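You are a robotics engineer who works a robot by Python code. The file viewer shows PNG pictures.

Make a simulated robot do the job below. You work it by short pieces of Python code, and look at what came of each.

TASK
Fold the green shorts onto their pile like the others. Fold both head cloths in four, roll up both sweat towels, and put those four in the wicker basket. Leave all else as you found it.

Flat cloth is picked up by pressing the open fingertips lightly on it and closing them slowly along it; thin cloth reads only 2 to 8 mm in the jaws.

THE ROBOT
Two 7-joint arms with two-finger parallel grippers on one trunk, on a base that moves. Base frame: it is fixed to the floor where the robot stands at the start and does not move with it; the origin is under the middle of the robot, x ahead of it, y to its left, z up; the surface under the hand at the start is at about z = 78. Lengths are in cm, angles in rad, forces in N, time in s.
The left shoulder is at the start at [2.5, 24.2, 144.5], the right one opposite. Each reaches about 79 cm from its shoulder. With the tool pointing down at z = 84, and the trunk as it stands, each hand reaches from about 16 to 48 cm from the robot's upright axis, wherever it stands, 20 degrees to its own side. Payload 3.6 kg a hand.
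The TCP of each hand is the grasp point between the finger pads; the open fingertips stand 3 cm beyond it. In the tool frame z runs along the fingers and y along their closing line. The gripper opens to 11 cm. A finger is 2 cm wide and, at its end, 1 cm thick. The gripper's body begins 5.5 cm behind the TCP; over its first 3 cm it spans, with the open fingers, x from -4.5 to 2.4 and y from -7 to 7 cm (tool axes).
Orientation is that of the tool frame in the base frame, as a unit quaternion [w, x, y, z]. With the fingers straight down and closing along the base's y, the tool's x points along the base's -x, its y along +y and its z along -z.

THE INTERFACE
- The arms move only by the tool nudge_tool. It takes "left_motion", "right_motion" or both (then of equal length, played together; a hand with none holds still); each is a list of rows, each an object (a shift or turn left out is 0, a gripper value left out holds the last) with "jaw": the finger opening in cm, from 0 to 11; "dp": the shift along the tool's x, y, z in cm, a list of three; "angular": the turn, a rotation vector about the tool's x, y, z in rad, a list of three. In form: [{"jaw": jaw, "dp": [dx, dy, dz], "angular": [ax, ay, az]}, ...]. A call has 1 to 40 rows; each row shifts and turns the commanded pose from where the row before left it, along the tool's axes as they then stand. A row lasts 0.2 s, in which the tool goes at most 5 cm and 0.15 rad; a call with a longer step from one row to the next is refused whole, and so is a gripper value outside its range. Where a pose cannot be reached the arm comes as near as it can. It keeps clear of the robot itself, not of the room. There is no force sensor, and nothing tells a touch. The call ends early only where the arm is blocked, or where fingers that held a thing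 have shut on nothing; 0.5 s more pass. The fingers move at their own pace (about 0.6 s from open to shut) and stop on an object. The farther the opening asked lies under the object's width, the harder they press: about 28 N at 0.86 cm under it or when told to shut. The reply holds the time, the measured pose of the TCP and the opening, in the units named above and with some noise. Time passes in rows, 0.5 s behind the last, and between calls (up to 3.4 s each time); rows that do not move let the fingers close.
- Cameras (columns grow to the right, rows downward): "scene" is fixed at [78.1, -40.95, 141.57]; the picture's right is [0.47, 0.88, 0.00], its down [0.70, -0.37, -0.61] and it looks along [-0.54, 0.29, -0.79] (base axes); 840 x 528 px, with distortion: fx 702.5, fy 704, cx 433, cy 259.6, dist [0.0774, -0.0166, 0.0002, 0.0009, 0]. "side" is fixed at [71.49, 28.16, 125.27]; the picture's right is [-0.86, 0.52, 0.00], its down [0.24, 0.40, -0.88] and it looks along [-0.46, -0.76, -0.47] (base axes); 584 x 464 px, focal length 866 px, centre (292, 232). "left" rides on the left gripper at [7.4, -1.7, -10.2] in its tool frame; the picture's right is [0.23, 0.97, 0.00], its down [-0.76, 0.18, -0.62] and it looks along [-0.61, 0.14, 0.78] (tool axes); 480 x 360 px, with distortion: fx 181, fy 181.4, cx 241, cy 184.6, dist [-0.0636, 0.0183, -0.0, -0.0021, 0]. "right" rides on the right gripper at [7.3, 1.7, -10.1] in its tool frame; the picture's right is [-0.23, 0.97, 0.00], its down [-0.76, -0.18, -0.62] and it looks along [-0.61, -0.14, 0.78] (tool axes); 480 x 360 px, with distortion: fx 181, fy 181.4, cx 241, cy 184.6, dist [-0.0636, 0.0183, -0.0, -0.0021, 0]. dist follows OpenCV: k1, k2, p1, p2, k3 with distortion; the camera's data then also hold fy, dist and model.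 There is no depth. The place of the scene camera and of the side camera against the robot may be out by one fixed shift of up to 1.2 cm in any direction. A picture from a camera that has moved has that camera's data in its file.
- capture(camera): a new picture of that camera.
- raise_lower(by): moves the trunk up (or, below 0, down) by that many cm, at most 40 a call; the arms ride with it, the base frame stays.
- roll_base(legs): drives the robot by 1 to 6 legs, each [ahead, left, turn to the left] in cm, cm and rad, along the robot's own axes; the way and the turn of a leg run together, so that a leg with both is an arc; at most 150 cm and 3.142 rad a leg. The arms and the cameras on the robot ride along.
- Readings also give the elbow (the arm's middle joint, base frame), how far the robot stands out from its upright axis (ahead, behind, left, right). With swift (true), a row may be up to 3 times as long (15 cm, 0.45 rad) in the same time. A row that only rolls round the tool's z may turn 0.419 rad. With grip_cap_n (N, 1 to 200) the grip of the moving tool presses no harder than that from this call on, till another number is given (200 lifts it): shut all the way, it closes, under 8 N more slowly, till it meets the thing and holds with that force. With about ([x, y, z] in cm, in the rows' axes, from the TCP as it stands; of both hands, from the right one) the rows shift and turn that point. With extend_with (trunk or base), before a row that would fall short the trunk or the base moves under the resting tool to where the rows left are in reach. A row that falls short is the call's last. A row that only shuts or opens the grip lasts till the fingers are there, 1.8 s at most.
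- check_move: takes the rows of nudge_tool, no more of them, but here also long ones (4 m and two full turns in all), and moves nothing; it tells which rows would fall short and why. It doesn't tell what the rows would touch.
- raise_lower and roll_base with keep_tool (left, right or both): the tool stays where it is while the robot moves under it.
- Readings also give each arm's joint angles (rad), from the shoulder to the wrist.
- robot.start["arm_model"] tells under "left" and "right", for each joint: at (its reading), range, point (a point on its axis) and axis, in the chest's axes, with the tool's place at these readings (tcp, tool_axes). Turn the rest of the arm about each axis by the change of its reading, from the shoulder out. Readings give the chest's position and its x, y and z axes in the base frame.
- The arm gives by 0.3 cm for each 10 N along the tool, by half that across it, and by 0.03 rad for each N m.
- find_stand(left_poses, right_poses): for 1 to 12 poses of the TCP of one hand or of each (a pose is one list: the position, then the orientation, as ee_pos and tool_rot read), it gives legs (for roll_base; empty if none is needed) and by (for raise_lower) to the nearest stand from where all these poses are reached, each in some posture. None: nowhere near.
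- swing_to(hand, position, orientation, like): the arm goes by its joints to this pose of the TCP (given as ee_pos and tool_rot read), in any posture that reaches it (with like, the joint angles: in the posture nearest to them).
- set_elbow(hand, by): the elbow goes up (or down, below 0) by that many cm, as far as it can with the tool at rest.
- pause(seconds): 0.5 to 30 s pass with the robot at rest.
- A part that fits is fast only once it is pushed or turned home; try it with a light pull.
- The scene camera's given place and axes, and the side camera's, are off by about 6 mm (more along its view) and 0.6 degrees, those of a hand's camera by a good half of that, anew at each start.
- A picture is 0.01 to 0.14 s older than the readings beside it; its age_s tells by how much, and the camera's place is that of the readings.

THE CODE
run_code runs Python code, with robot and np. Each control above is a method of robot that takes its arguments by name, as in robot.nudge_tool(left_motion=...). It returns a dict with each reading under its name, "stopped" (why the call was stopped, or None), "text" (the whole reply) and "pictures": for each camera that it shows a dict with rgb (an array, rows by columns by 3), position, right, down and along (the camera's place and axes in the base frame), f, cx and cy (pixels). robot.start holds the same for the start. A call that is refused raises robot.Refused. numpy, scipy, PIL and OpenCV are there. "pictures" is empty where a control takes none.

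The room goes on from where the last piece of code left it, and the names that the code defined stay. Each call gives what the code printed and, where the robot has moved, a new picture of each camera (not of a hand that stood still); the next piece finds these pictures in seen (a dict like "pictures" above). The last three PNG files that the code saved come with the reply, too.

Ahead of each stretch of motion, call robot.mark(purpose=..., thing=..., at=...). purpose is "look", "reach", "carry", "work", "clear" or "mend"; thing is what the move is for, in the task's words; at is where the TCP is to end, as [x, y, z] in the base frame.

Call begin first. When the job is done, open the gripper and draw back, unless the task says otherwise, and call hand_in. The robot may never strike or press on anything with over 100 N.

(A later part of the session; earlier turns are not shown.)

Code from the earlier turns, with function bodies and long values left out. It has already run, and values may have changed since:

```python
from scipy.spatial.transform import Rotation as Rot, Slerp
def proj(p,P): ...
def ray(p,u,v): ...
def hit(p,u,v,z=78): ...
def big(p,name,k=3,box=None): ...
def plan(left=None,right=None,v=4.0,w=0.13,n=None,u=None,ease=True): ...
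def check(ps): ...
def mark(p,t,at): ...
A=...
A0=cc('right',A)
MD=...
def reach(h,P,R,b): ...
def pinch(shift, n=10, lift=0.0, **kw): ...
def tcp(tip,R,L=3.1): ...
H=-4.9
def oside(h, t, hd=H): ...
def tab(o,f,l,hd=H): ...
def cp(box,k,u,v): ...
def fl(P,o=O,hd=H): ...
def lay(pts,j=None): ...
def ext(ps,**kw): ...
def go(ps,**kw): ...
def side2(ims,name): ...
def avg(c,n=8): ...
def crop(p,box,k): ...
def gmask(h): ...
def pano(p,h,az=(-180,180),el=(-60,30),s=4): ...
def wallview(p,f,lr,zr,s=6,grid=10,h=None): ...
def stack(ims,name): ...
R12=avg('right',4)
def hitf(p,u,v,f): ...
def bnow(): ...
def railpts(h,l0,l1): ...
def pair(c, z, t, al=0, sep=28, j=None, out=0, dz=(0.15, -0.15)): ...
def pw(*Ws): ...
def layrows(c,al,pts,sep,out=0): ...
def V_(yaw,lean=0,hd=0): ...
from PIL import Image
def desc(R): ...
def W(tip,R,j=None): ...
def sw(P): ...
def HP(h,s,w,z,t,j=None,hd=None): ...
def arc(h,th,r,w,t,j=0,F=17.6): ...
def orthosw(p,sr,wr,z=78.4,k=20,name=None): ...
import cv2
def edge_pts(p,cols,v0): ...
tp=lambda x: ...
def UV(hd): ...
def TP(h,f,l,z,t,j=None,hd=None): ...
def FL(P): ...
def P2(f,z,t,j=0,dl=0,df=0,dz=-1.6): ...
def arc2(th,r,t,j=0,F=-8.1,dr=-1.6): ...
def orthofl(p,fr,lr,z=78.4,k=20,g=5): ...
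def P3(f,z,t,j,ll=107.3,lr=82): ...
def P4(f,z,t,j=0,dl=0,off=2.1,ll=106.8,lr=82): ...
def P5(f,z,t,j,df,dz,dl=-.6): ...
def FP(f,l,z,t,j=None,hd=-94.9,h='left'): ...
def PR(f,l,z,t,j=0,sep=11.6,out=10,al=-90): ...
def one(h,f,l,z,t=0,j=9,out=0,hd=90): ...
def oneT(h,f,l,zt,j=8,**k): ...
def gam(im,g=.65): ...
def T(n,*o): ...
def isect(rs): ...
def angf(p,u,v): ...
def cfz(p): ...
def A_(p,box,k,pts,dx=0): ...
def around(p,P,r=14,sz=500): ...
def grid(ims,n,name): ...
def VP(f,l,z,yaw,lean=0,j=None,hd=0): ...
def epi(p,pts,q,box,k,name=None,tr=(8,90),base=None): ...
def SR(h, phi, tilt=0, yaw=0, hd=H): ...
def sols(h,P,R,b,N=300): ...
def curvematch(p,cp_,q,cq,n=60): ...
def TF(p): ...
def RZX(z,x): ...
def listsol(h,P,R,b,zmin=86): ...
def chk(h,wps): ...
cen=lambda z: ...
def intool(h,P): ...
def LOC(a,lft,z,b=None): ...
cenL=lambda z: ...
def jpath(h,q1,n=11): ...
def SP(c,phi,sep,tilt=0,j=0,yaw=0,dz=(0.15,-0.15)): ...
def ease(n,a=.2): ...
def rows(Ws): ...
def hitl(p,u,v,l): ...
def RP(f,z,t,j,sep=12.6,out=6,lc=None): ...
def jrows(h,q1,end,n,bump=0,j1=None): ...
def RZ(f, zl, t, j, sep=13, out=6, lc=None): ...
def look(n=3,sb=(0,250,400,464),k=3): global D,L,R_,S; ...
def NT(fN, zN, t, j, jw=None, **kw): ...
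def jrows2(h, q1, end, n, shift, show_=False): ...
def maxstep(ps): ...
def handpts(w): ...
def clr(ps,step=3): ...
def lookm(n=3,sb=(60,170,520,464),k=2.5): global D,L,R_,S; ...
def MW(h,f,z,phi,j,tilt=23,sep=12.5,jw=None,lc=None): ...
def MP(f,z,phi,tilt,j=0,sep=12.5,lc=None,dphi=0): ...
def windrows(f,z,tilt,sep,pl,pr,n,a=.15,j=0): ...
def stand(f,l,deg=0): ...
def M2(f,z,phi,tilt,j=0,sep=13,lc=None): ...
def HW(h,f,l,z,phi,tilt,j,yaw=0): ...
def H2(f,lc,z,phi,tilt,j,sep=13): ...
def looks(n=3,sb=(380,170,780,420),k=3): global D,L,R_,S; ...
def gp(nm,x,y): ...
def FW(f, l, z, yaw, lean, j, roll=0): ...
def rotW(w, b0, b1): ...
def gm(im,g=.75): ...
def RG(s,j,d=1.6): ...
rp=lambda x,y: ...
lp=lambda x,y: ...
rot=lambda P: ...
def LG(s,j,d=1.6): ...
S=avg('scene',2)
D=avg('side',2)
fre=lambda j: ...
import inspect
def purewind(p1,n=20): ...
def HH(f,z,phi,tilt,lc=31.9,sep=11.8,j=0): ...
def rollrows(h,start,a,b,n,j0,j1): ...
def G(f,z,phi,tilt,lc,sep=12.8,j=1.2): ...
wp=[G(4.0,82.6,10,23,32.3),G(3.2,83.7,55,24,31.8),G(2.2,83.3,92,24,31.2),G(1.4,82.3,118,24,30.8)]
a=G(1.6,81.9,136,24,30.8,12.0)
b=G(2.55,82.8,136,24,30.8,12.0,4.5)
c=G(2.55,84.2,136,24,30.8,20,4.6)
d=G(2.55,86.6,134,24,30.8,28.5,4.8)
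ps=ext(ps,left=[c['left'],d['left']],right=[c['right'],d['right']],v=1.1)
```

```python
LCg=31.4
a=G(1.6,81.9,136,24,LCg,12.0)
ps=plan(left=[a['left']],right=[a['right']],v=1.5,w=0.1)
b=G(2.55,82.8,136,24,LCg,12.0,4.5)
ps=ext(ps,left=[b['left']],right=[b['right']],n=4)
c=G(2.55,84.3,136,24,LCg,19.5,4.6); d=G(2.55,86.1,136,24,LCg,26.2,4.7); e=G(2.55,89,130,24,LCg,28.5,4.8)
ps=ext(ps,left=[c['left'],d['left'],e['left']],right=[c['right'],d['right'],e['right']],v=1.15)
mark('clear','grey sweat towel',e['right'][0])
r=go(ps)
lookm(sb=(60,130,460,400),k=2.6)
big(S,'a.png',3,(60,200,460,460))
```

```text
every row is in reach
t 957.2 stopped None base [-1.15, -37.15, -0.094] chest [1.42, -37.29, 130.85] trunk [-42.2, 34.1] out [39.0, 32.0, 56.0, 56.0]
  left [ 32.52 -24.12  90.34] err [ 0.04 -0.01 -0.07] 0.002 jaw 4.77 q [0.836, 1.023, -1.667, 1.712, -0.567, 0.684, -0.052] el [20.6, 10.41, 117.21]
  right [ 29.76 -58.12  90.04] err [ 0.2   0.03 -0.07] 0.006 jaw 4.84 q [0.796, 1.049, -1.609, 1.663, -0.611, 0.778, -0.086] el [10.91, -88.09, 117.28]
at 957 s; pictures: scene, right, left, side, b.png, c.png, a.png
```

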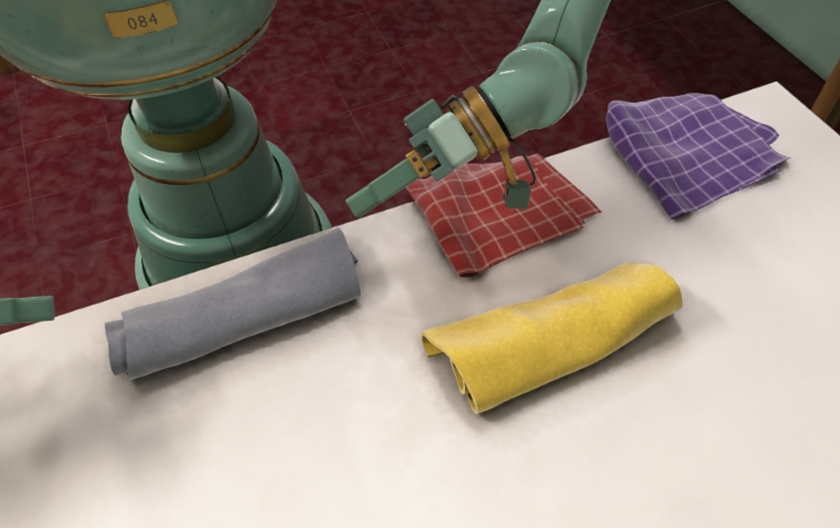

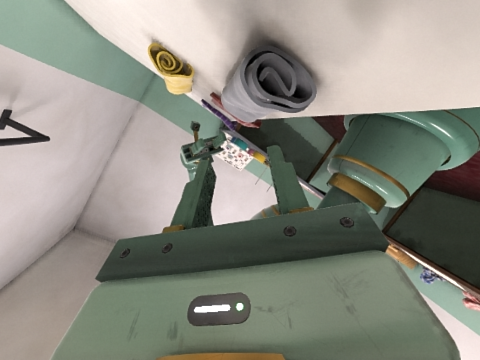

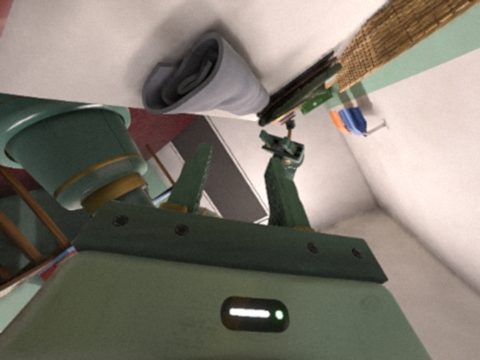

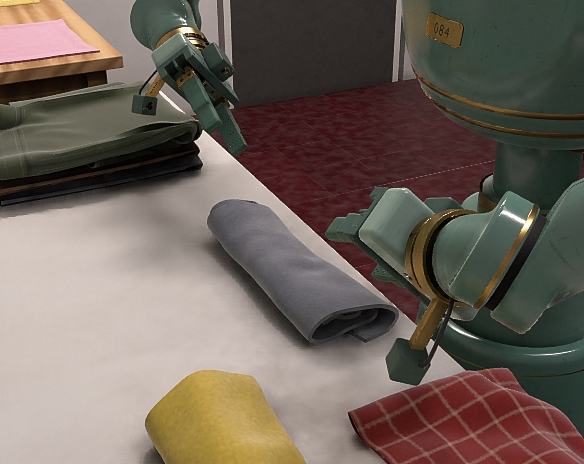

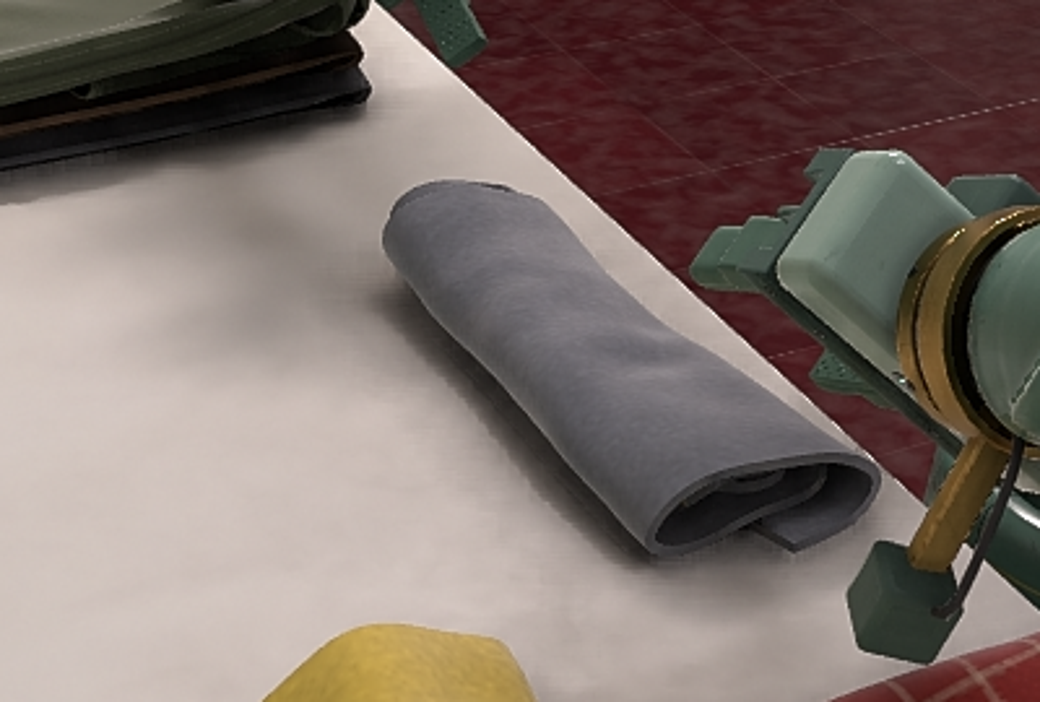

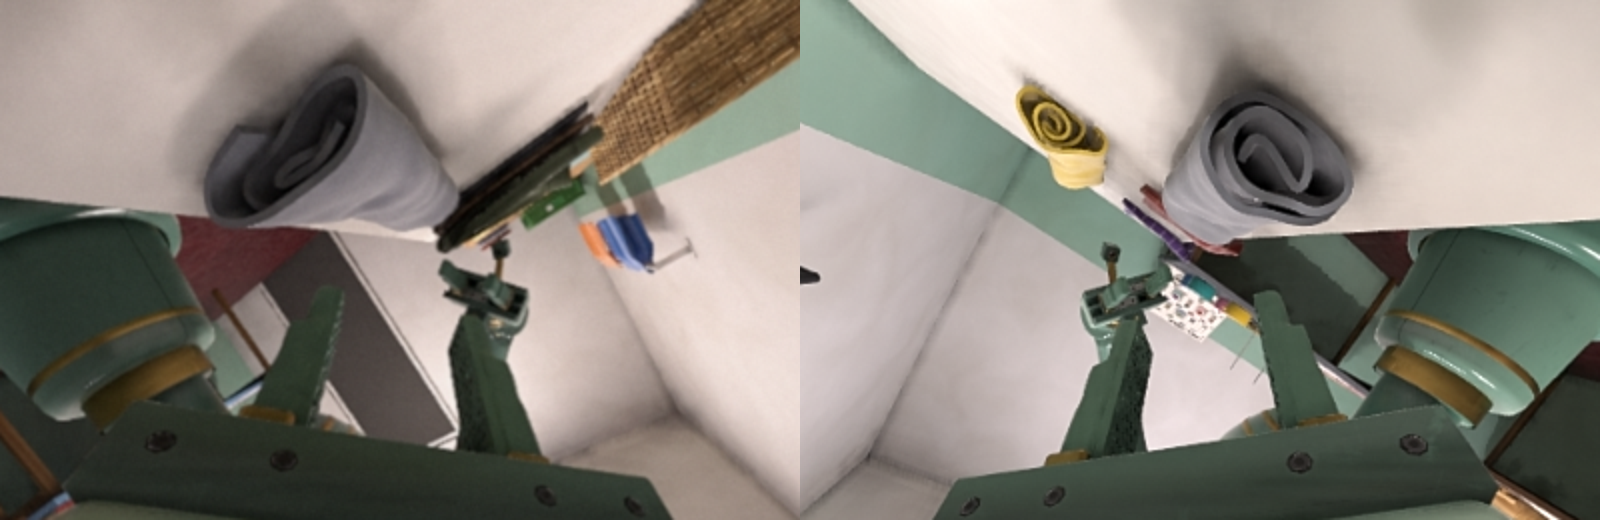

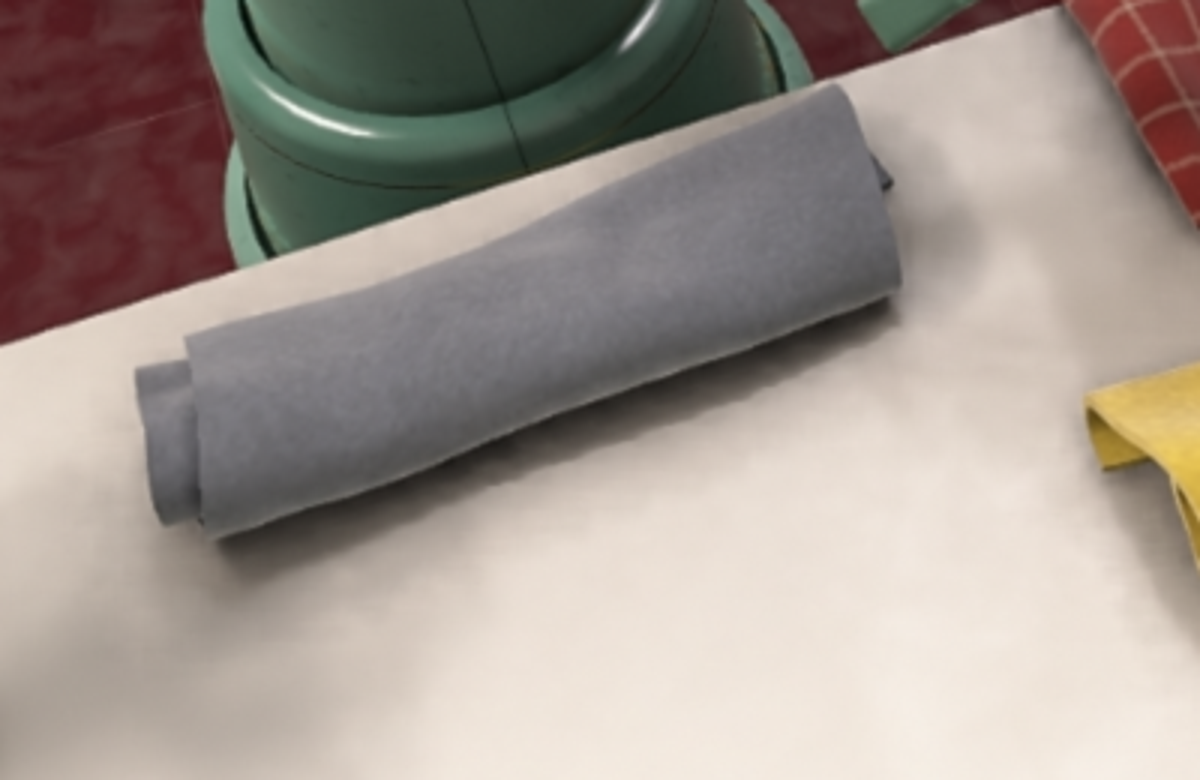

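```python
pics={k:v for k,v in globals().items() if isinstance(v,dict) and 'rgb' in v and 'position' in v}
for k,v in pics.items():
    P=np.array(v['position']); a=np.array(v['along'])
    print(k,np.shape(v['rgb']),FL(P),np.round(a,2))
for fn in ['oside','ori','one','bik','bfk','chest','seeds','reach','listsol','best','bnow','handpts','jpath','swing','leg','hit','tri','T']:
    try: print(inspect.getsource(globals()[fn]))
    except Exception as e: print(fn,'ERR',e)
for h in MD: print(h,MD[h]['lo'],MD[h]['hi'])
```

```text
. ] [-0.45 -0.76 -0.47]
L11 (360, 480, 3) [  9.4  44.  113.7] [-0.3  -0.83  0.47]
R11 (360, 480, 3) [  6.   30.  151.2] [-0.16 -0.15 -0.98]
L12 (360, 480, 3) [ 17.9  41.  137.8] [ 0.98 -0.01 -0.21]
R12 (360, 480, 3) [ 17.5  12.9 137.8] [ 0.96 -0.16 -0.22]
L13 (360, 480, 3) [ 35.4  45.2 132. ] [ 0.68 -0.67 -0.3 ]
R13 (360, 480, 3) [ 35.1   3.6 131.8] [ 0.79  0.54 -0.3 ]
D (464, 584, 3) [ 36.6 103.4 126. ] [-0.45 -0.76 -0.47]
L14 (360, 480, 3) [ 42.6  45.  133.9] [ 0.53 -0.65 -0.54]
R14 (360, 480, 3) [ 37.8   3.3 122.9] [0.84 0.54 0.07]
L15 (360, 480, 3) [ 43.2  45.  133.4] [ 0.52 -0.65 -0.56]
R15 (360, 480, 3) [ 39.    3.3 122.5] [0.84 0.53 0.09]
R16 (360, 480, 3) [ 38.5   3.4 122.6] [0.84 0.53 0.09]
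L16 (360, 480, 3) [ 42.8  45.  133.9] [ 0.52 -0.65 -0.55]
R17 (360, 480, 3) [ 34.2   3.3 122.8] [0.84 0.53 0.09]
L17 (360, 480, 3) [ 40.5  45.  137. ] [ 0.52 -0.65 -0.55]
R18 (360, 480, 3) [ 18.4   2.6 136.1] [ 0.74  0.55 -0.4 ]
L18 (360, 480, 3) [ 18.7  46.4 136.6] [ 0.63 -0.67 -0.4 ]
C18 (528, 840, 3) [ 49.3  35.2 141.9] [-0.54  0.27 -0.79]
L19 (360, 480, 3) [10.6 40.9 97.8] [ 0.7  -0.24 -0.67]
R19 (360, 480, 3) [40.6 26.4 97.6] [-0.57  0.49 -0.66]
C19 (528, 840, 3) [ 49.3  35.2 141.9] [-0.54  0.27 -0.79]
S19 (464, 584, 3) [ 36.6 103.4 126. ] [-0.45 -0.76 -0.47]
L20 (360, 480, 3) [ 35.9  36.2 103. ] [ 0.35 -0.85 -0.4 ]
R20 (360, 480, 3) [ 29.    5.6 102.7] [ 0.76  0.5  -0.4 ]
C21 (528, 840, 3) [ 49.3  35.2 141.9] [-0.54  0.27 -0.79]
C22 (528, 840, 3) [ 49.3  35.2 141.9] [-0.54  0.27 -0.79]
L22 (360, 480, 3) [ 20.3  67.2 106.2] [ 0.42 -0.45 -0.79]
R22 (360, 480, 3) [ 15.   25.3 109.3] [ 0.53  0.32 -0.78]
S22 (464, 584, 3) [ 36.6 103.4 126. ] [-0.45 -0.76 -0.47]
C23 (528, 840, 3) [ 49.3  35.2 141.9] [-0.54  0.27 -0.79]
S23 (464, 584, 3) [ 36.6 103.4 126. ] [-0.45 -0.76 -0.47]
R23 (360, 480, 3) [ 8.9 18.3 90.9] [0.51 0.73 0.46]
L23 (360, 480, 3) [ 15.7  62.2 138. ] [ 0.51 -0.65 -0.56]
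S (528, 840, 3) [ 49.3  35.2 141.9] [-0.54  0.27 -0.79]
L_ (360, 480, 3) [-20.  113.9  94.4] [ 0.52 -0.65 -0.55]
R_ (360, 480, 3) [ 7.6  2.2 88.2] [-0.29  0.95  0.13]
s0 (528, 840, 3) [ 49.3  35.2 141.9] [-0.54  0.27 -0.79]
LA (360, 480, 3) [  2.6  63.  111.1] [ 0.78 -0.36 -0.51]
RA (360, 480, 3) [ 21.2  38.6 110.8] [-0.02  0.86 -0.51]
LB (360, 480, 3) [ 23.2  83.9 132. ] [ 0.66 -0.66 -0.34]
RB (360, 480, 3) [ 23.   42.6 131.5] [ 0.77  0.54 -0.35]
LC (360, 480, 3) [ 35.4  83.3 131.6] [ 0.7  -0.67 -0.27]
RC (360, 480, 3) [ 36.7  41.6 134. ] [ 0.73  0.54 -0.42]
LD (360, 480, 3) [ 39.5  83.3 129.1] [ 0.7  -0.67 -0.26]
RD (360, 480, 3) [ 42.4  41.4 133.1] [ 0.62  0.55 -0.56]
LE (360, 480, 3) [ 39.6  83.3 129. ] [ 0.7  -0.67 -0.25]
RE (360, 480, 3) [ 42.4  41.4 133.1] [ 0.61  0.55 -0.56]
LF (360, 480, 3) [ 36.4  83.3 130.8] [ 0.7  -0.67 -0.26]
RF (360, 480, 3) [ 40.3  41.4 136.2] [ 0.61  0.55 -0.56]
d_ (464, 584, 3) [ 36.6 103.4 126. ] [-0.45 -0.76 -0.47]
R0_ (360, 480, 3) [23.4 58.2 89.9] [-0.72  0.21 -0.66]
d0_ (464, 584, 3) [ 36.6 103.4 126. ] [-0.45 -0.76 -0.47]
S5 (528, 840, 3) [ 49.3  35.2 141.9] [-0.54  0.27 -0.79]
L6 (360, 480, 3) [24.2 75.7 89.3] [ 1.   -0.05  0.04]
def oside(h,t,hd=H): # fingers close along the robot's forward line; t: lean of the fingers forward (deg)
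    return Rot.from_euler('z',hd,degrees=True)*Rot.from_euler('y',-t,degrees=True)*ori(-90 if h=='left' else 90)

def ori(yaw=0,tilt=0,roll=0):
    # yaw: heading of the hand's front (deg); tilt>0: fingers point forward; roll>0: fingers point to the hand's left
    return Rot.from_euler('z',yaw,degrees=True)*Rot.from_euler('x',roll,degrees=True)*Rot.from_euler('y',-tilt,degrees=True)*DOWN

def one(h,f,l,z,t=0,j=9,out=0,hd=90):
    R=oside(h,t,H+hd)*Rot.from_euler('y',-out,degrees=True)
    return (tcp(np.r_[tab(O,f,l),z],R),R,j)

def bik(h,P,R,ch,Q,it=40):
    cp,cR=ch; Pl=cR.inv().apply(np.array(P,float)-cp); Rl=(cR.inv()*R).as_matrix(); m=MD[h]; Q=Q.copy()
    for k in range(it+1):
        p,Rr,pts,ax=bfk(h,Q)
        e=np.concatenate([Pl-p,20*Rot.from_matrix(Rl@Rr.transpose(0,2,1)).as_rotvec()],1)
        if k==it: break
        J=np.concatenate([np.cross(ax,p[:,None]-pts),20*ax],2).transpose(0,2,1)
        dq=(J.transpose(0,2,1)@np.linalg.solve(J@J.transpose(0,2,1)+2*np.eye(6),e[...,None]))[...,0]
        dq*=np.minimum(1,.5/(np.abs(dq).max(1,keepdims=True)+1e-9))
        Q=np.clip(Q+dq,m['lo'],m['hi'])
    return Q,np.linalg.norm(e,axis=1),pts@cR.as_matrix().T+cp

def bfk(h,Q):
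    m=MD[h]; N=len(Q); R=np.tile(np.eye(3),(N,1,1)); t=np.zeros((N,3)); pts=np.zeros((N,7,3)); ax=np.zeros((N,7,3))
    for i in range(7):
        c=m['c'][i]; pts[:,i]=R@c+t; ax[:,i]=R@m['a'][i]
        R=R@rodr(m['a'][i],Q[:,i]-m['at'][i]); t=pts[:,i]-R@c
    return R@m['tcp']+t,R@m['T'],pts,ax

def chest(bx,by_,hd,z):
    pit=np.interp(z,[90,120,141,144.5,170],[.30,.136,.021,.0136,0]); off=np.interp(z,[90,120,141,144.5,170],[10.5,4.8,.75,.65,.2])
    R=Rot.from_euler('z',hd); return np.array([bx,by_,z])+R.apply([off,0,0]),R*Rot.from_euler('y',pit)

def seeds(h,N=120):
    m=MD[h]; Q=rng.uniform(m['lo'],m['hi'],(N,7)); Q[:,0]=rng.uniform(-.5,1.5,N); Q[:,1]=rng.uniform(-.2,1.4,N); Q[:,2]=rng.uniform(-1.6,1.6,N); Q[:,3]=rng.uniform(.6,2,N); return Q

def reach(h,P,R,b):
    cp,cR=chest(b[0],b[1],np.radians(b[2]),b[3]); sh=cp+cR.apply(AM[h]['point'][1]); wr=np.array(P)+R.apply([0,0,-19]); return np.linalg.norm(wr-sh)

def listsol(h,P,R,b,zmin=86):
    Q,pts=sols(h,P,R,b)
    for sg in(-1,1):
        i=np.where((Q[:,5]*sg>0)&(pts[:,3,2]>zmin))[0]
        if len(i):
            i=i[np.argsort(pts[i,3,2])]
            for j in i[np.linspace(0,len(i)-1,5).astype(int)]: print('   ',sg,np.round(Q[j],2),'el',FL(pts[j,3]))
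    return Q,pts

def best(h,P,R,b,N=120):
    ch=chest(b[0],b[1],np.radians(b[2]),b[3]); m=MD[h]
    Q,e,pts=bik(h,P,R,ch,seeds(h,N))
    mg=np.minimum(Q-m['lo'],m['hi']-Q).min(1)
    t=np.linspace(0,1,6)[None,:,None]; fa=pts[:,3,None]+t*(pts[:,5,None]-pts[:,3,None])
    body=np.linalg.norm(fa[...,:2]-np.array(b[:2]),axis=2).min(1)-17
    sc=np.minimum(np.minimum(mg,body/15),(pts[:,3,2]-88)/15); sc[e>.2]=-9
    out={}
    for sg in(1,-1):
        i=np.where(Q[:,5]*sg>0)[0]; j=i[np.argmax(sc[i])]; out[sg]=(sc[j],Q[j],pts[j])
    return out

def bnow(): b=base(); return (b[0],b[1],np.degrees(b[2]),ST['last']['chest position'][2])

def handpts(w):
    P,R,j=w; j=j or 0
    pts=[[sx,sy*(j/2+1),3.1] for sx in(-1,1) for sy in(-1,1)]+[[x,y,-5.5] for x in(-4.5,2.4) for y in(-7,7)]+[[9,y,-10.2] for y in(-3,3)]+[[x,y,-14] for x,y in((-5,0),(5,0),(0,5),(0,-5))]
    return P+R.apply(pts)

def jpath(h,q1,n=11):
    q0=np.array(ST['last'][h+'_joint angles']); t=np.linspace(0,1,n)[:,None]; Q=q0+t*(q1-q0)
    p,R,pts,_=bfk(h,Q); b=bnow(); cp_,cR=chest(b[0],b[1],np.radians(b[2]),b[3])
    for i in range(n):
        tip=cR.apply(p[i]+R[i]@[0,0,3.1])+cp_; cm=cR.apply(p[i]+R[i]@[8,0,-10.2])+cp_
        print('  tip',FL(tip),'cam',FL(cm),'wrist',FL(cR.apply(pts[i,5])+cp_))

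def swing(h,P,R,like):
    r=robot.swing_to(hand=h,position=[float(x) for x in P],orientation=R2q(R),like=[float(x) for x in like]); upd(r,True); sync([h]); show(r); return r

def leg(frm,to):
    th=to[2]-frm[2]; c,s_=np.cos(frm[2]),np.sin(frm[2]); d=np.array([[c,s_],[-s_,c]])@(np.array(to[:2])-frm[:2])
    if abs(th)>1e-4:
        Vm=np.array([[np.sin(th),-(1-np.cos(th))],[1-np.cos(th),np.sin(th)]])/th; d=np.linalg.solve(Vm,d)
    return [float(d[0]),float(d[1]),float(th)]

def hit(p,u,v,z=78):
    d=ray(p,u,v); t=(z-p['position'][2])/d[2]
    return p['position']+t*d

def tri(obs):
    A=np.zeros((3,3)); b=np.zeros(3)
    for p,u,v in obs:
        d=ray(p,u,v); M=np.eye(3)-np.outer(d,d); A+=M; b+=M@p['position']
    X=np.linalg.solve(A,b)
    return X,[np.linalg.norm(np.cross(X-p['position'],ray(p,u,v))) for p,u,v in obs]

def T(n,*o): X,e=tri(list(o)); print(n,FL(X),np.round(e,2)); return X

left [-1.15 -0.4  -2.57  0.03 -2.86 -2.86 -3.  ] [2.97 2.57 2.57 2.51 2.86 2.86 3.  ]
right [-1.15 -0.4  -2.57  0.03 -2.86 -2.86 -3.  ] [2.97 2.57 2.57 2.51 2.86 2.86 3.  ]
at 957 s; pictures: none, as the robot has not moved
```

```python
for k,v in pics.items():
    P=np.array(FL(v['position'])); a=np.array(v['along'])
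    if np.shape(v['rgb'])[0]==360:
        uv=np.array(proj(v,np.array([TF((46,-12,84))]))).ravel()
        fr=(np.array(TF((46,-12,84)))-v['position'])@a
        if fr>0 and 0<uv[0]<480 and 0<uv[1]<230: print(k,P,np.round(uv),round(float(np.linalg.norm(np.array(TF((46,-12,84)))-v['position']))))
def sheet(names,fn,k=1.6):
    ims=[]
    for n_ in names:
        im=np.array(crop(pics[n_],(0,0,480,260),k)).astype(np.uint8).copy(); cv2.putText(im,n_,(5,20),0,.7,(255,0,0),2); ims.append(im)
    if len(ims)%2: ims.append(ims[-1]*0)
    Image.fromarray(np.vstack([np.hstack(ims[i:i+2]) for i in range(0,len(ims),2)])).save(fn)
sheet(['L13','L14','L18','L20','L22','R12'],'a.png')
```

```text
L [ 7.5 60.4 88.8] [392.  36.] 82
A [  3.4   8.9 116. ] [343. 130.] 57
A0 [  3.2   9.7 116. ] [342. 132.] 58
L5 [16.9 91.5 82.1] [250. 156.] 107
R12 [ 17.5  12.9 137.8] [118.   9.] 66
L14 [ 42.6  45.  133.9] [132. 219.] 76
L15 [ 43.2  45.  133.4] [133. 221.] 75
L16 [ 42.8  45.  133.9] [133. 219.] 76
L17 [ 40.5  45.  137. ] [138. 211.] 78
L18 [ 18.7  46.4 136.6] [157. 199.] 83
L20 [ 35.9  36.2 103. ] [212. 221.] 53
L23 [ 15.7  62.2 138. ] [197. 219.] 97
at 957 s; pictures: a.png
```

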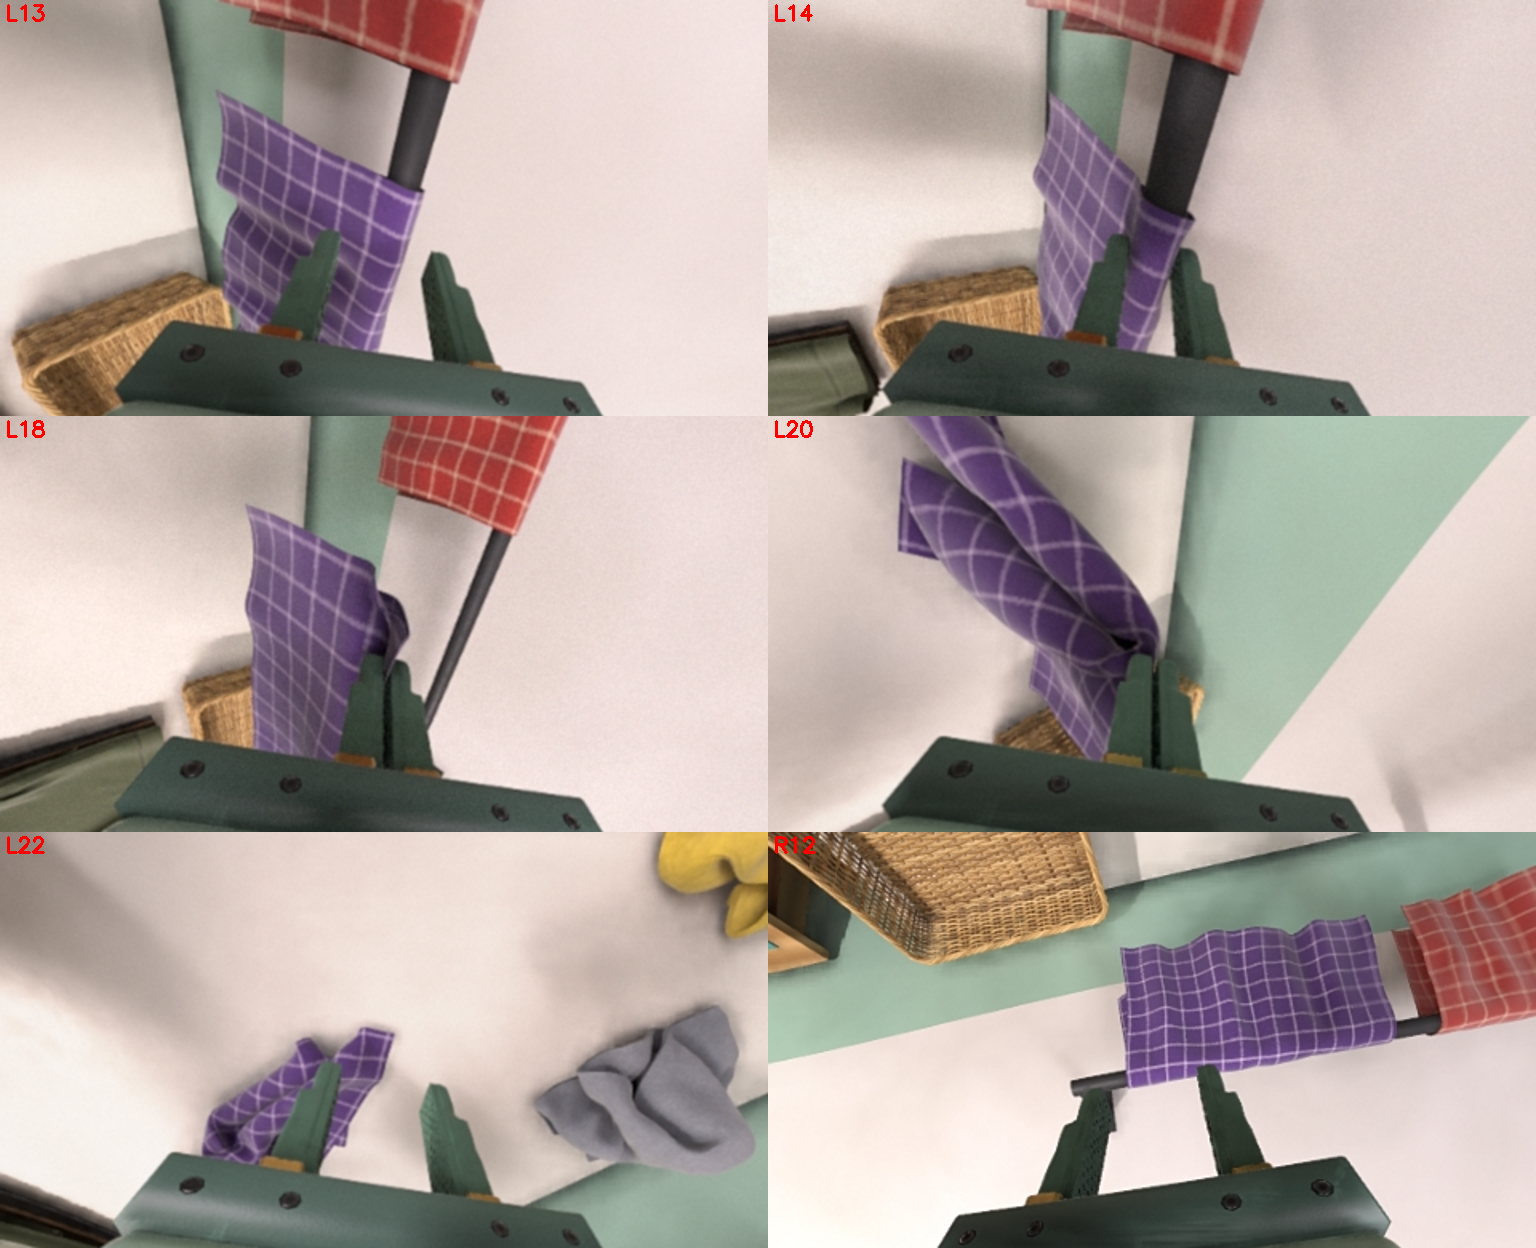

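```python
u,v=(1072-768)/1.6,(1087-832)/1.6
d=ray(R12,u,v); 
for t in (30,35,40,45): print(FL(R12['position']+t*d))
Image.fromarray(np.hstack([np.array(crop(A,(0,0,480,360),1.7)),np.array(crop(A0,(0,0,480,360),1.7))]).astype(np.uint8)).save('a.png')
Image.fromarray(orthofl(A,(20,66),(-45,20),z=88.5,k=16)).save('b.png')
Image.fromarray(orthofl(R12,(20,66),(-45,20),z=78.8,k=16)).save('c.png')
```

```text
[ 43.7   3.5 126.5]
[ 48.    1.9 124.7]
[ 52.4   0.3 122.8]
[ 56.8  -1.3 120.9]
at 957 s; pictures: a.png, b.png, c.png
```

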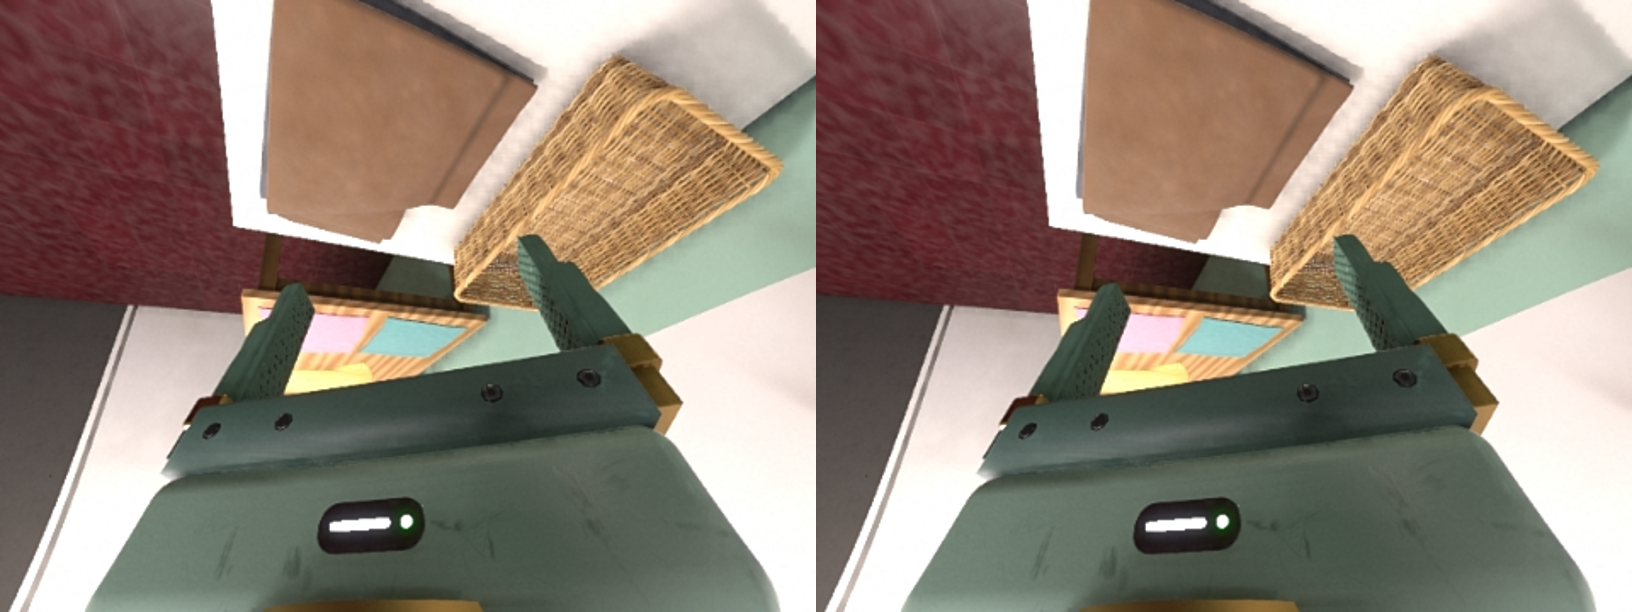

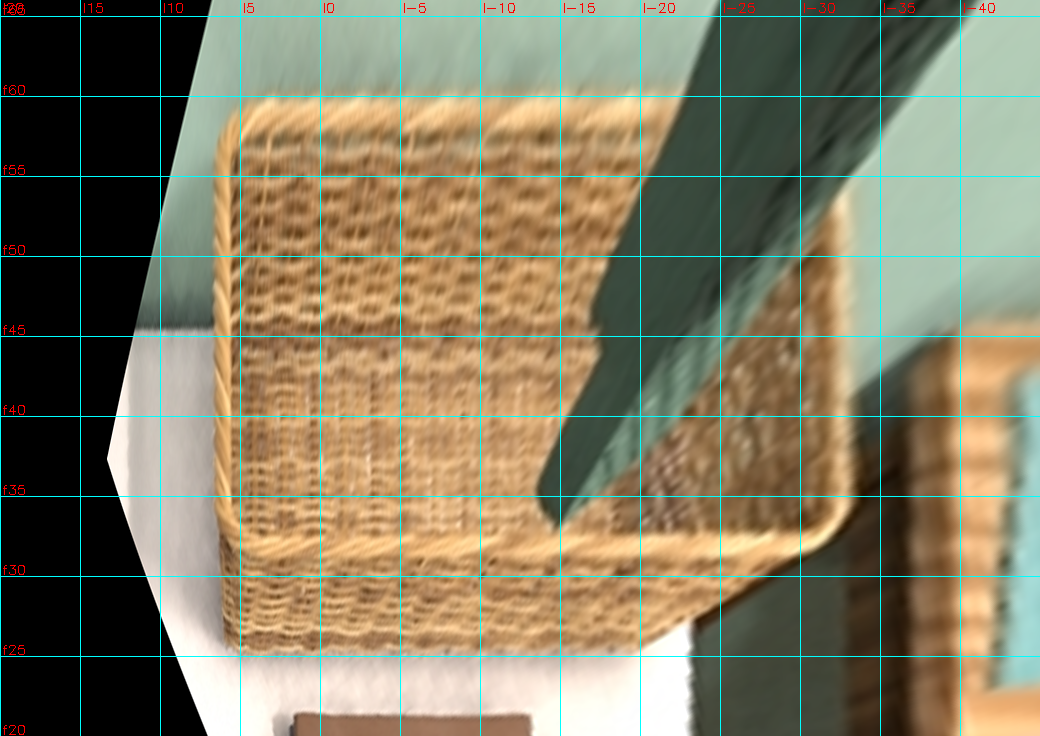

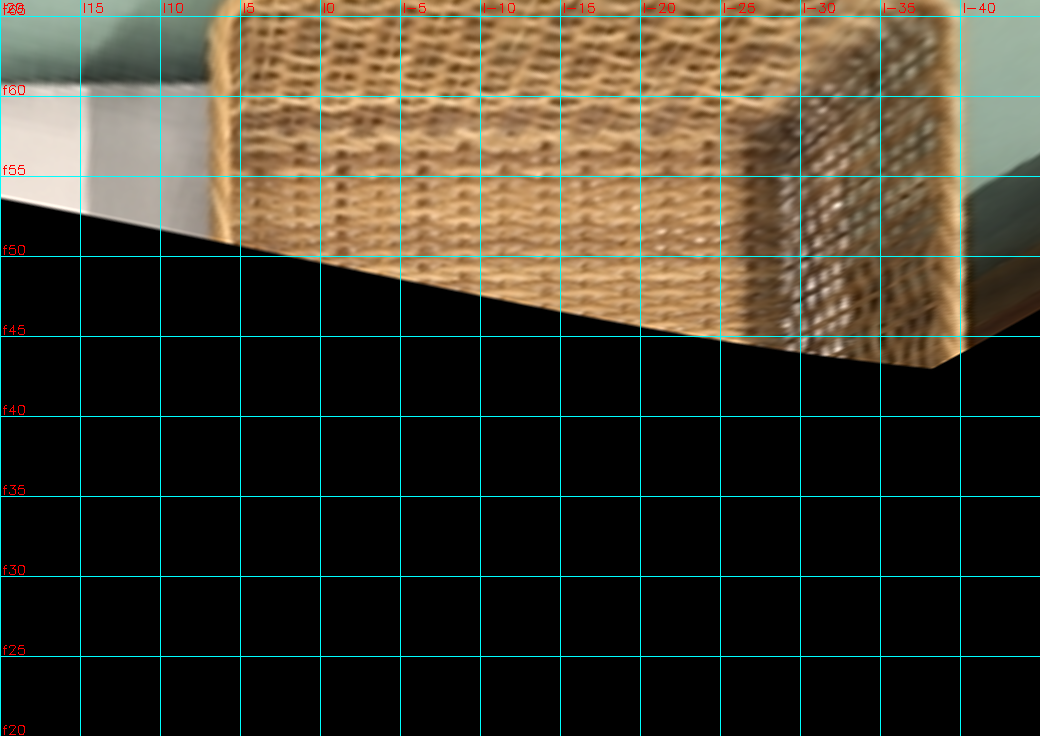

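```python
def BS(f,l,deg,z): s=stand(f,l,deg); return (s[0],s[1],s[2],z)
def BK(f,l,z,t,j,yaw=0): return TP('left',f,l,z,t,j,hd=H-90+yaw)
print('grip red'); 
for b in [BS(-55,45,0,131),BS(-55,45,-30,131),BS(-62,45,-45,125)]:
    w=TP('left',-6,64,77.9,88,4); print(b,round(reach('left',w[0],w[1],b),1)); _=listsol('left',w[0],w[1],b)
print('lay')
for b in [BS(-20,10,-60,125),BS(-20,15,-90,125),BS(-20,5,-75,128)]:
    for w in (BK(46,-13,80.3,40,0),BK(46,-25,97,50,0),BK(46,-4,81,22,0)):
        print(np.round(b,1),FL(tp(w)),round(reach('left',w[0],w[1],b),1))
    w=BK(46,-13,80.3,40,0); _=listsol('left',w[0],w[1],b)
```

```text
grip red
(np.float64(-25.155229749318313), np.float64(-22.666530898854006), -4.9, 131) 56.9
    -1 [ 0.08  0.05 -0.34  0.87 -2.4  -0.84  1.45] el [-47.3  69.7  99.7]
    -1 [ 0.15  0.17 -0.66  0.87 -1.94 -0.96  1.32] el [-45.7  72.7 100.1]
    -1 [ 0.25  0.26 -0.99  0.87 -1.54 -1.12  1.29] el [-43.3  74.9 100.9]
    -1 [ 0.43  0.32 -1.44  0.87 -1.05 -1.35  1.35] el [-39.5  76.4 102.4]
    -1 [ 0.79  0.19 -2.43  0.87 -0.04 -1.81  1.76] el [-31.6  73.1 106.1]
    1 [ 0.07 -0.   -0.22  0.87  0.14  0.81 -2.05] el [-47.7  68.5  99.7]
    1 [ 0.06 -0.1  -0.    0.87 -0.2   0.79 -1.88] el [-47.9  66.1  99.8]
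    1 [ 0.07 -0.19  0.2   0.87 -0.51  0.81 -1.74] el [-47.7  64.  100.1]
    1 [ 0.1  -0.28  0.43  0.87 -0.86  0.86 -1.61] el [-47.   61.7 100.6]
    1 [ 0.72  0.25 -2.2   0.87  1.8   1.72 -2.56] el [-33.2  74.6 105.3]
(np.float64(-25.155229749318313), np.float64(-22.666530898854006), -34.9, 131) 53.2
    -1 [-0.27 -0.12  0.4   1.18 -2.76 -0.84  1.7 ] el [-47.   65.4 100.7]
    -1 [-0.32  0.16 -0.04  1.18 -2.02 -1.02  1.39] el [-44.4  72.2 101.3]
    -1 [-0.26  0.38 -0.44  1.18 -1.48 -1.29  1.33] el [-39.8  76.4 102.2]
    -1 [-0.09  0.57 -0.9   1.18 -0.99 -1.61  1.43] el [-33.8  78.  103.5]
    -1 [ 0.51  0.62 -2.07  1.18  0.18 -2.3   2.05] el [-22.2  72.5 105.9]
    1 [-0.23 -0.19  0.54  1.18 -0.29  0.84 -1.74] el [-47.1  63.1 100.6]
    1 [-0.28 -0.08  0.33  1.18  0.05  0.85 -1.95] el [-46.9  66.5 100.7]
    1 [-0.31  0.05  0.13  1.18  0.36  0.92 -2.15] el [-45.8  69.8 100.9]
    1 [-0.16  0.51 -0.73  1.18  1.11  1.5  -2.63] el [-36.   77.7 103. ]
    1 [ 0.6   0.56 -2.27  1.18  1.74  2.4  -2.75] el [-20.9  70.4 106.1]
(np.float64(-32.129646822654664), np.float64(-22.068612436892437), -49.9, 125) 48.1
    -1 [-0.36 -0.16  0.66  1.49 -2.74 -0.58  1.66] el [-51.4  64.2  96. ]
    -1 [-0.5   0.14  0.26  1.49 -1.88 -0.84  1.23] el [-48.   72.5  98. ]
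    -1 [-0.51  0.54 -0.21  1.49 -1.19 -1.35  1.26] el [-39.3  78.6 101.2]
    -1 [-0.32  0.84 -0.72  1.49 -0.65 -1.8   1.5 ] el [-30.5  78.7 103.7]
    -1 [ 0.5   0.95 -2.01  1.49  0.41 -2.51  2.28] el [-19.2  70.2 105.7]
    1 [-0.18 -0.32  0.98  1.49 -0.61  0.61 -1.27] el [-51.1  57.7  95.2]
    1 [-0.35 -0.16  0.66  1.49  0.1   0.58 -1.77] el [-51.4  64.1  96. ]
    1 [-0.5   0.13  0.28  1.49  0.8   0.83 -2.33] el [-48.3  72.2  97.9]
    1 [-0.46  0.68 -0.4   1.49  1.27  1.54 -2.7 ] el [-35.6  79.2 102.3]
    1 [ 0.59  0.92 -2.15  1.49  1.6   2.58 -2.84] el [-18.4  68.8 105.7]
lay
[  6.7 -60.5 -64.9 125. ] [ 46.  -13.   80.4] 52.7
[  6.7 -60.5 -64.9 125. ] [ 46.  -25.   97.2] 50.9
[  6.7 -60.5 -64.9 125. ] [46.  -4.  81.2] 49.8
    -1 [ 0.47  0.27  0.64  1.21  1.16 -1.69 -2.3 ] el [18.9 11.3 97.9]
    -1 [ 0.31  0.66  0.06  1.21  1.53 -1.24 -2.19] el [ 24.4  20.1 101.4]
    -1 [ 0.45  1.01 -0.61  1.21  1.89 -0.78 -2.26] el [ 30.1  22.6 108.6]
    -1 [ 1.33  0.08  2.07  1.21 -0.23 -1.64  3.  ] el [ 22.4  -5.2 112.9]
    -1 [ 1.55  0.26  2.48  1.21 -0.71 -1.34  2.69] el [ 26.9  -3.2 118.7]
    1 [ 0.39  0.39  0.47  1.21 -2.78  1.57 -0.03] el [20.3 14.5 98.3]
    1 [ 0.88  0.01  1.37  1.21  2.46  1.9  -0.79] el [ 17.6  -0.5 102.9]
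    1 [ 1.08 -0.    1.67  1.21  2.21  1.84 -0.96] el [ 19.1  -3.6 106.9]
    1 [ 0.83  1.14 -1.28  1.21 -1.13  0.52  0.4 ] el [ 32.8  21.2 113.6]
    1 [ 1.55  1.03 -2.47  1.21  0.36  0.39 -0.56] el [ 34.8  15.  120.2]
[  7.2 -55.5 -94.9 125. ] [ 46.  -13.   80.4] 50.6
[  7.2 -55.5 -94.9 125. ] [ 46.  -25.   97.2] 47.2
[  7.2 -55.5 -94.9 125. ] [46.  -4.  81.2] 48.1
    -1 [ 0.22  0.34  1.4   1.34  1.26 -1.91 -2.33] el [17.4  5.7 96.6]
    -1 [-0.16  0.47  1.05  1.34  1.52 -1.51 -2.24] el [20.5 14.9 98.7]
    -1 [-0.7   0.88  0.58  1.34  2.   -0.76 -2.39] el [ 29.2  21.1 110. ]
    -1 [ 1.39  0.79  2.48  1.34 -0.47 -1.63  2.7 ] el [ 27.5 -10.  116.6]
    -1 [-0.82  1.67 -0.49  1.34 -1.74 -0.68  2.26] el [ 35.4   6.2 123.8]
    1 [-0.01  0.4   1.19  1.34 -2.75  1.69 -0.15] el [18.9 11.4 97.2]
    1 [-0.41  0.63  0.82  1.34 -2.08  1.17  0.24] el [ 24.2  19.4 103. ]
    1 [-0.81  0.99  0.5   1.34 -1.25  0.6   0.31] el [ 31.   20.4 113.1]
    1 [ 0.49  1.61 -1.66  1.34  0.87  0.56 -1.11] el [ 35.5   8.9 123.2]
    1 [-0.76  1.66 -0.53  1.34  1.03  0.66 -1.22] el [ 35.4   6.5 123.8]
[  6.3 -65.5 -79.9 128. ] [ 46.  -13.   80.4] 51.6
[  6.3 -65.5 -79.9 128. ] [ 46.  -25.   97.2] 46.7
[  6.3 -65.5 -79.9 128. ] [46.  -4.  81.2] 48.9
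    -1 [ 0.27  0.28  1.23  1.28  1.23 -1.89 -2.46] el [17.2  3.2 99.2]
    -1 [-0.25  0.66  0.58  1.29  1.7  -1.19 -2.39] el [ 22.8  17.  104.6]
    -1 [ 1.08  0.39  2.18  1.28  0.06 -1.93  3.  ] el [ 24.1 -11.8 111.1]
    -1 [-0.01  1.43 -0.89  1.29 -2.76 -0.43  2.69] el [ 34.6  13.1 121.2]
    -1 [ 1.16  1.43 -2.27  1.28 -2.2  -0.53  2.36] el [ 35.5   9.5 123.1]
    1 [ 0.06  0.38  0.98  1.28 -2.74  1.67 -0.26] el [18.2  9.1 99.7]
    1 [-0.26  0.67  0.56  1.28 -2.06  1.17  0.11] el [ 23.1  17.2 105. ]
    1 [-0.48  1.09  0.09  1.28 -1.19  0.61  0.15] el [ 30.1  18.6 114.3]
    1 [-0.25  1.39 -0.58  1.28 -0.07  0.42 -0.5 ] el [ 34.1  14.2 120.3]
    1 [ 0.97  1.45 -2.04  1.28  0.59  0.5  -0.99] el [ 35.4  10.2 122.7]
at 957 s; pictures: none, as the robot has not moved
```

```python
S=avg('scene',4)
Image.fromarray(orthofl(S,(-14,28),(44,106),z=78.8,k=20)).save('a.png')
def relpose(w,b0,b1):
    # pose w, given for base b0, carried along to base b1
    R=Rot.from_euler('z',b1[2]-b0[2],degrees=True)
    return (R.apply(np.array(w[0])-[b0[0],b0[1],0])+[b1[0],b1[1],0],R*w[1],w[2])
def RB(b,ahead,left,z):
    a=np.radians(b[2]); return np.array([b[0]+ahead*np.cos(a)-left*np.sin(a),b[1]+ahead*np.sin(a)+left*np.cos(a),z])
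bG=BS(-55,45,-30,131); bB=BS(-20.5,5,-75,131)
hov=BK(43,-6,108,70,0)
print('hover seen from grip stand',FL(tp(relpose(hov,bB,bG))))
for nm,b,w in (('hover',bB,hov),('lay',bB,BK(45.6,-9.5,80.6,40,0)),('touch',bB,BK(45.6,-25,95,45,0)),('lay2',bB,BK(45.6,-2.5,83,22,0)),('roll far',bB,HW('left',50,-11,82,0,60,4)),('roll near',bB,HW('left',41.5,-11,82,0,60,4))):
    Q,pts=sols('left',w[0],w[1],b); i=np.where((Q[:,5]>0)&(pts[:,3,2]>110))[0]; i=i[np.argsort(pts[i,3,2])]
    print(nm,round(reach('left',w[0],w[1],b),1))
    for j in i[np.linspace(0,len(i)-1,4).astype(int)]: print('    ',np.round(Q[j],2),FL(pts[j,3]))
park=lambda b: W(RB(b,36,13,112),SR('right',0,12,0,hd=b[2]),4)
w=park(bG); _=listsol('right',w[0],w[1],bG); print(FL(tp(park(bB))),FL(tp(park(bG))))
```

```text
hover seen from grip stand [ -2.3  82.1 108.2]
hover 42.5
     [-0.61  0.51  1.2   1.77 -1.63  1.45  0.03] [ 17.1  26.3 110.1]
     [-0.97  0.65  1.1   1.77 -1.12  1.06 -0.06] [ 19.2  31.1 118.1]
     [ 1.08  2.13 -1.94  1.77  0.39  0.95 -1.16] [ 27.8  26.1 137.6]
     [-0.11  2.06 -1.41  1.77  0.84  1.58 -1.77] [ 32.7  11.7 142.6]
lay 53.2
     [-0.37  0.76  0.43  1.17 -1.74  0.99  0.02] [ 23.9  19.3 110.1]
     [-0.41  1.24 -0.34  1.17 -0.36  0.51 -0.42] [ 31.6  16.9 119.9]
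     [-0.19  1.34 -0.73  1.17  0.08  0.51 -0.71] [ 32.9  14.8 121.7]
     [ 0.91  1.37 -2.17  1.17  0.76  0.66 -1.18] [ 34.5   9.6 124. ]
touch 48.9
     [ 0.89  0.14  1.46  1.44  2.35  2.22 -0.86] [ 16.9 -12.9 110.1]
     [-0.22  1.28 -0.02  1.45 -1.43  0.62  0.65] [ 33.   14.4 121.5]
     [ 0.72  1.51 -1.28  1.44 -0.68  0.35  0.31] [ 34.9  11.5 127.7]
     [-1.01  2.15 -0.26  1.45  1.2   0.71 -1.16] [ 33.8  -1.7 136.1]
lay2 49.7
     [-0.49  0.73  0.65  1.4  -2.29  1.34  0.23] [ 22.9  22.1 111.1]
     [-0.94  1.23  0.31  1.4  -1.38  0.64  0.44] [ 31.   21.  123.5]
     [ 0.21  1.6  -1.31  1.4  -0.16  0.35 -0.25] [ 34.5  13.9 129.1]
     [-1.    1.73 -0.29  1.4   0.48  0.39 -0.76] [ 35.2  10.1 130.3]
roll far 55.1
     [-0.12  0.82  0.42  1.03 -2.14  1.23 -1.48] [ 26.5  14.3 110.3]
     [-0.2   1.16 -0.16  1.03 -1.33  0.8  -1.39] [ 31.2  14.9 117.6]
     [ 0.15  1.35 -0.91  1.03 -0.64  0.59 -1.63] [ 33.6  12.1 121.9]
     [ 1.03  1.36 -2.11  1.03  0.07  0.56 -2.03] [ 34.7   8.3 124.4]
roll near 48.2
     [-0.44  0.76  0.42  1.48 -2.15  1.06 -1.1 ] [ 23.5  20.7 110.6]
     [-0.25  1.47 -0.65  1.48 -0.58  0.2  -1.39] [ 34.   14.2 125.4]
     [ 0.34  1.5  -1.32  1.48 -0.12  0.17 -1.78] [ 34.5  12.9 126.3]
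     [ 1.1   1.49 -2.14  1.48  0.31  0.18 -2.17] [ 34.8  11.6 127. ]
    -1 [ 0.29 -0.13 -0.43  1.98  1.6  -1.65  2.81] el [-52.6  21.8 101.3]
    -1 [ 0.43  0.11 -0.64  1.98  1.6  -1.3   2.8 ] el [-52.7  13.8 102.4]
    -1 [ 0.89  0.46 -1.2   1.98  1.62 -0.59  2.77] el [-49.8   0.9 111.6]
    -1 [ 1.39  0.5  -1.76  1.98  2.33 -0.04  2.06] el [-45.3  -2.8 123. ]
    -1 [ 1.75  0.36 -2.19  1.98 -1.43 -0.42 -0.05] el [-41.3  -0.8 132.5]
    1 [ 0.29 -0.13 -0.43  1.98 -2.53  1.64 -1.32] el [-52.6  21.7 101.3]
    1 [ 0.4   0.07 -0.6   1.98 -2.31  1.35 -1.1 ] el [-52.8  15.  102.1]
    1 [ 0.68  0.35 -0.95  1.98 -1.99  0.86 -0.81] el [-51.4   5.1 107.1]
    1 [ 1.41  0.5  -1.79  1.98 -0.16  0.03 -1.76] el [-45.1  -2.8 123.6]
    1 [ 1.62  0.43 -2.03  1.98  1.44  0.24  2.93] el [-42.9  -2.2 128.8]
[  1.4 -26.4 112. ] [-17.3  38.3 112. ]
at 957 s; pictures: a.png
```

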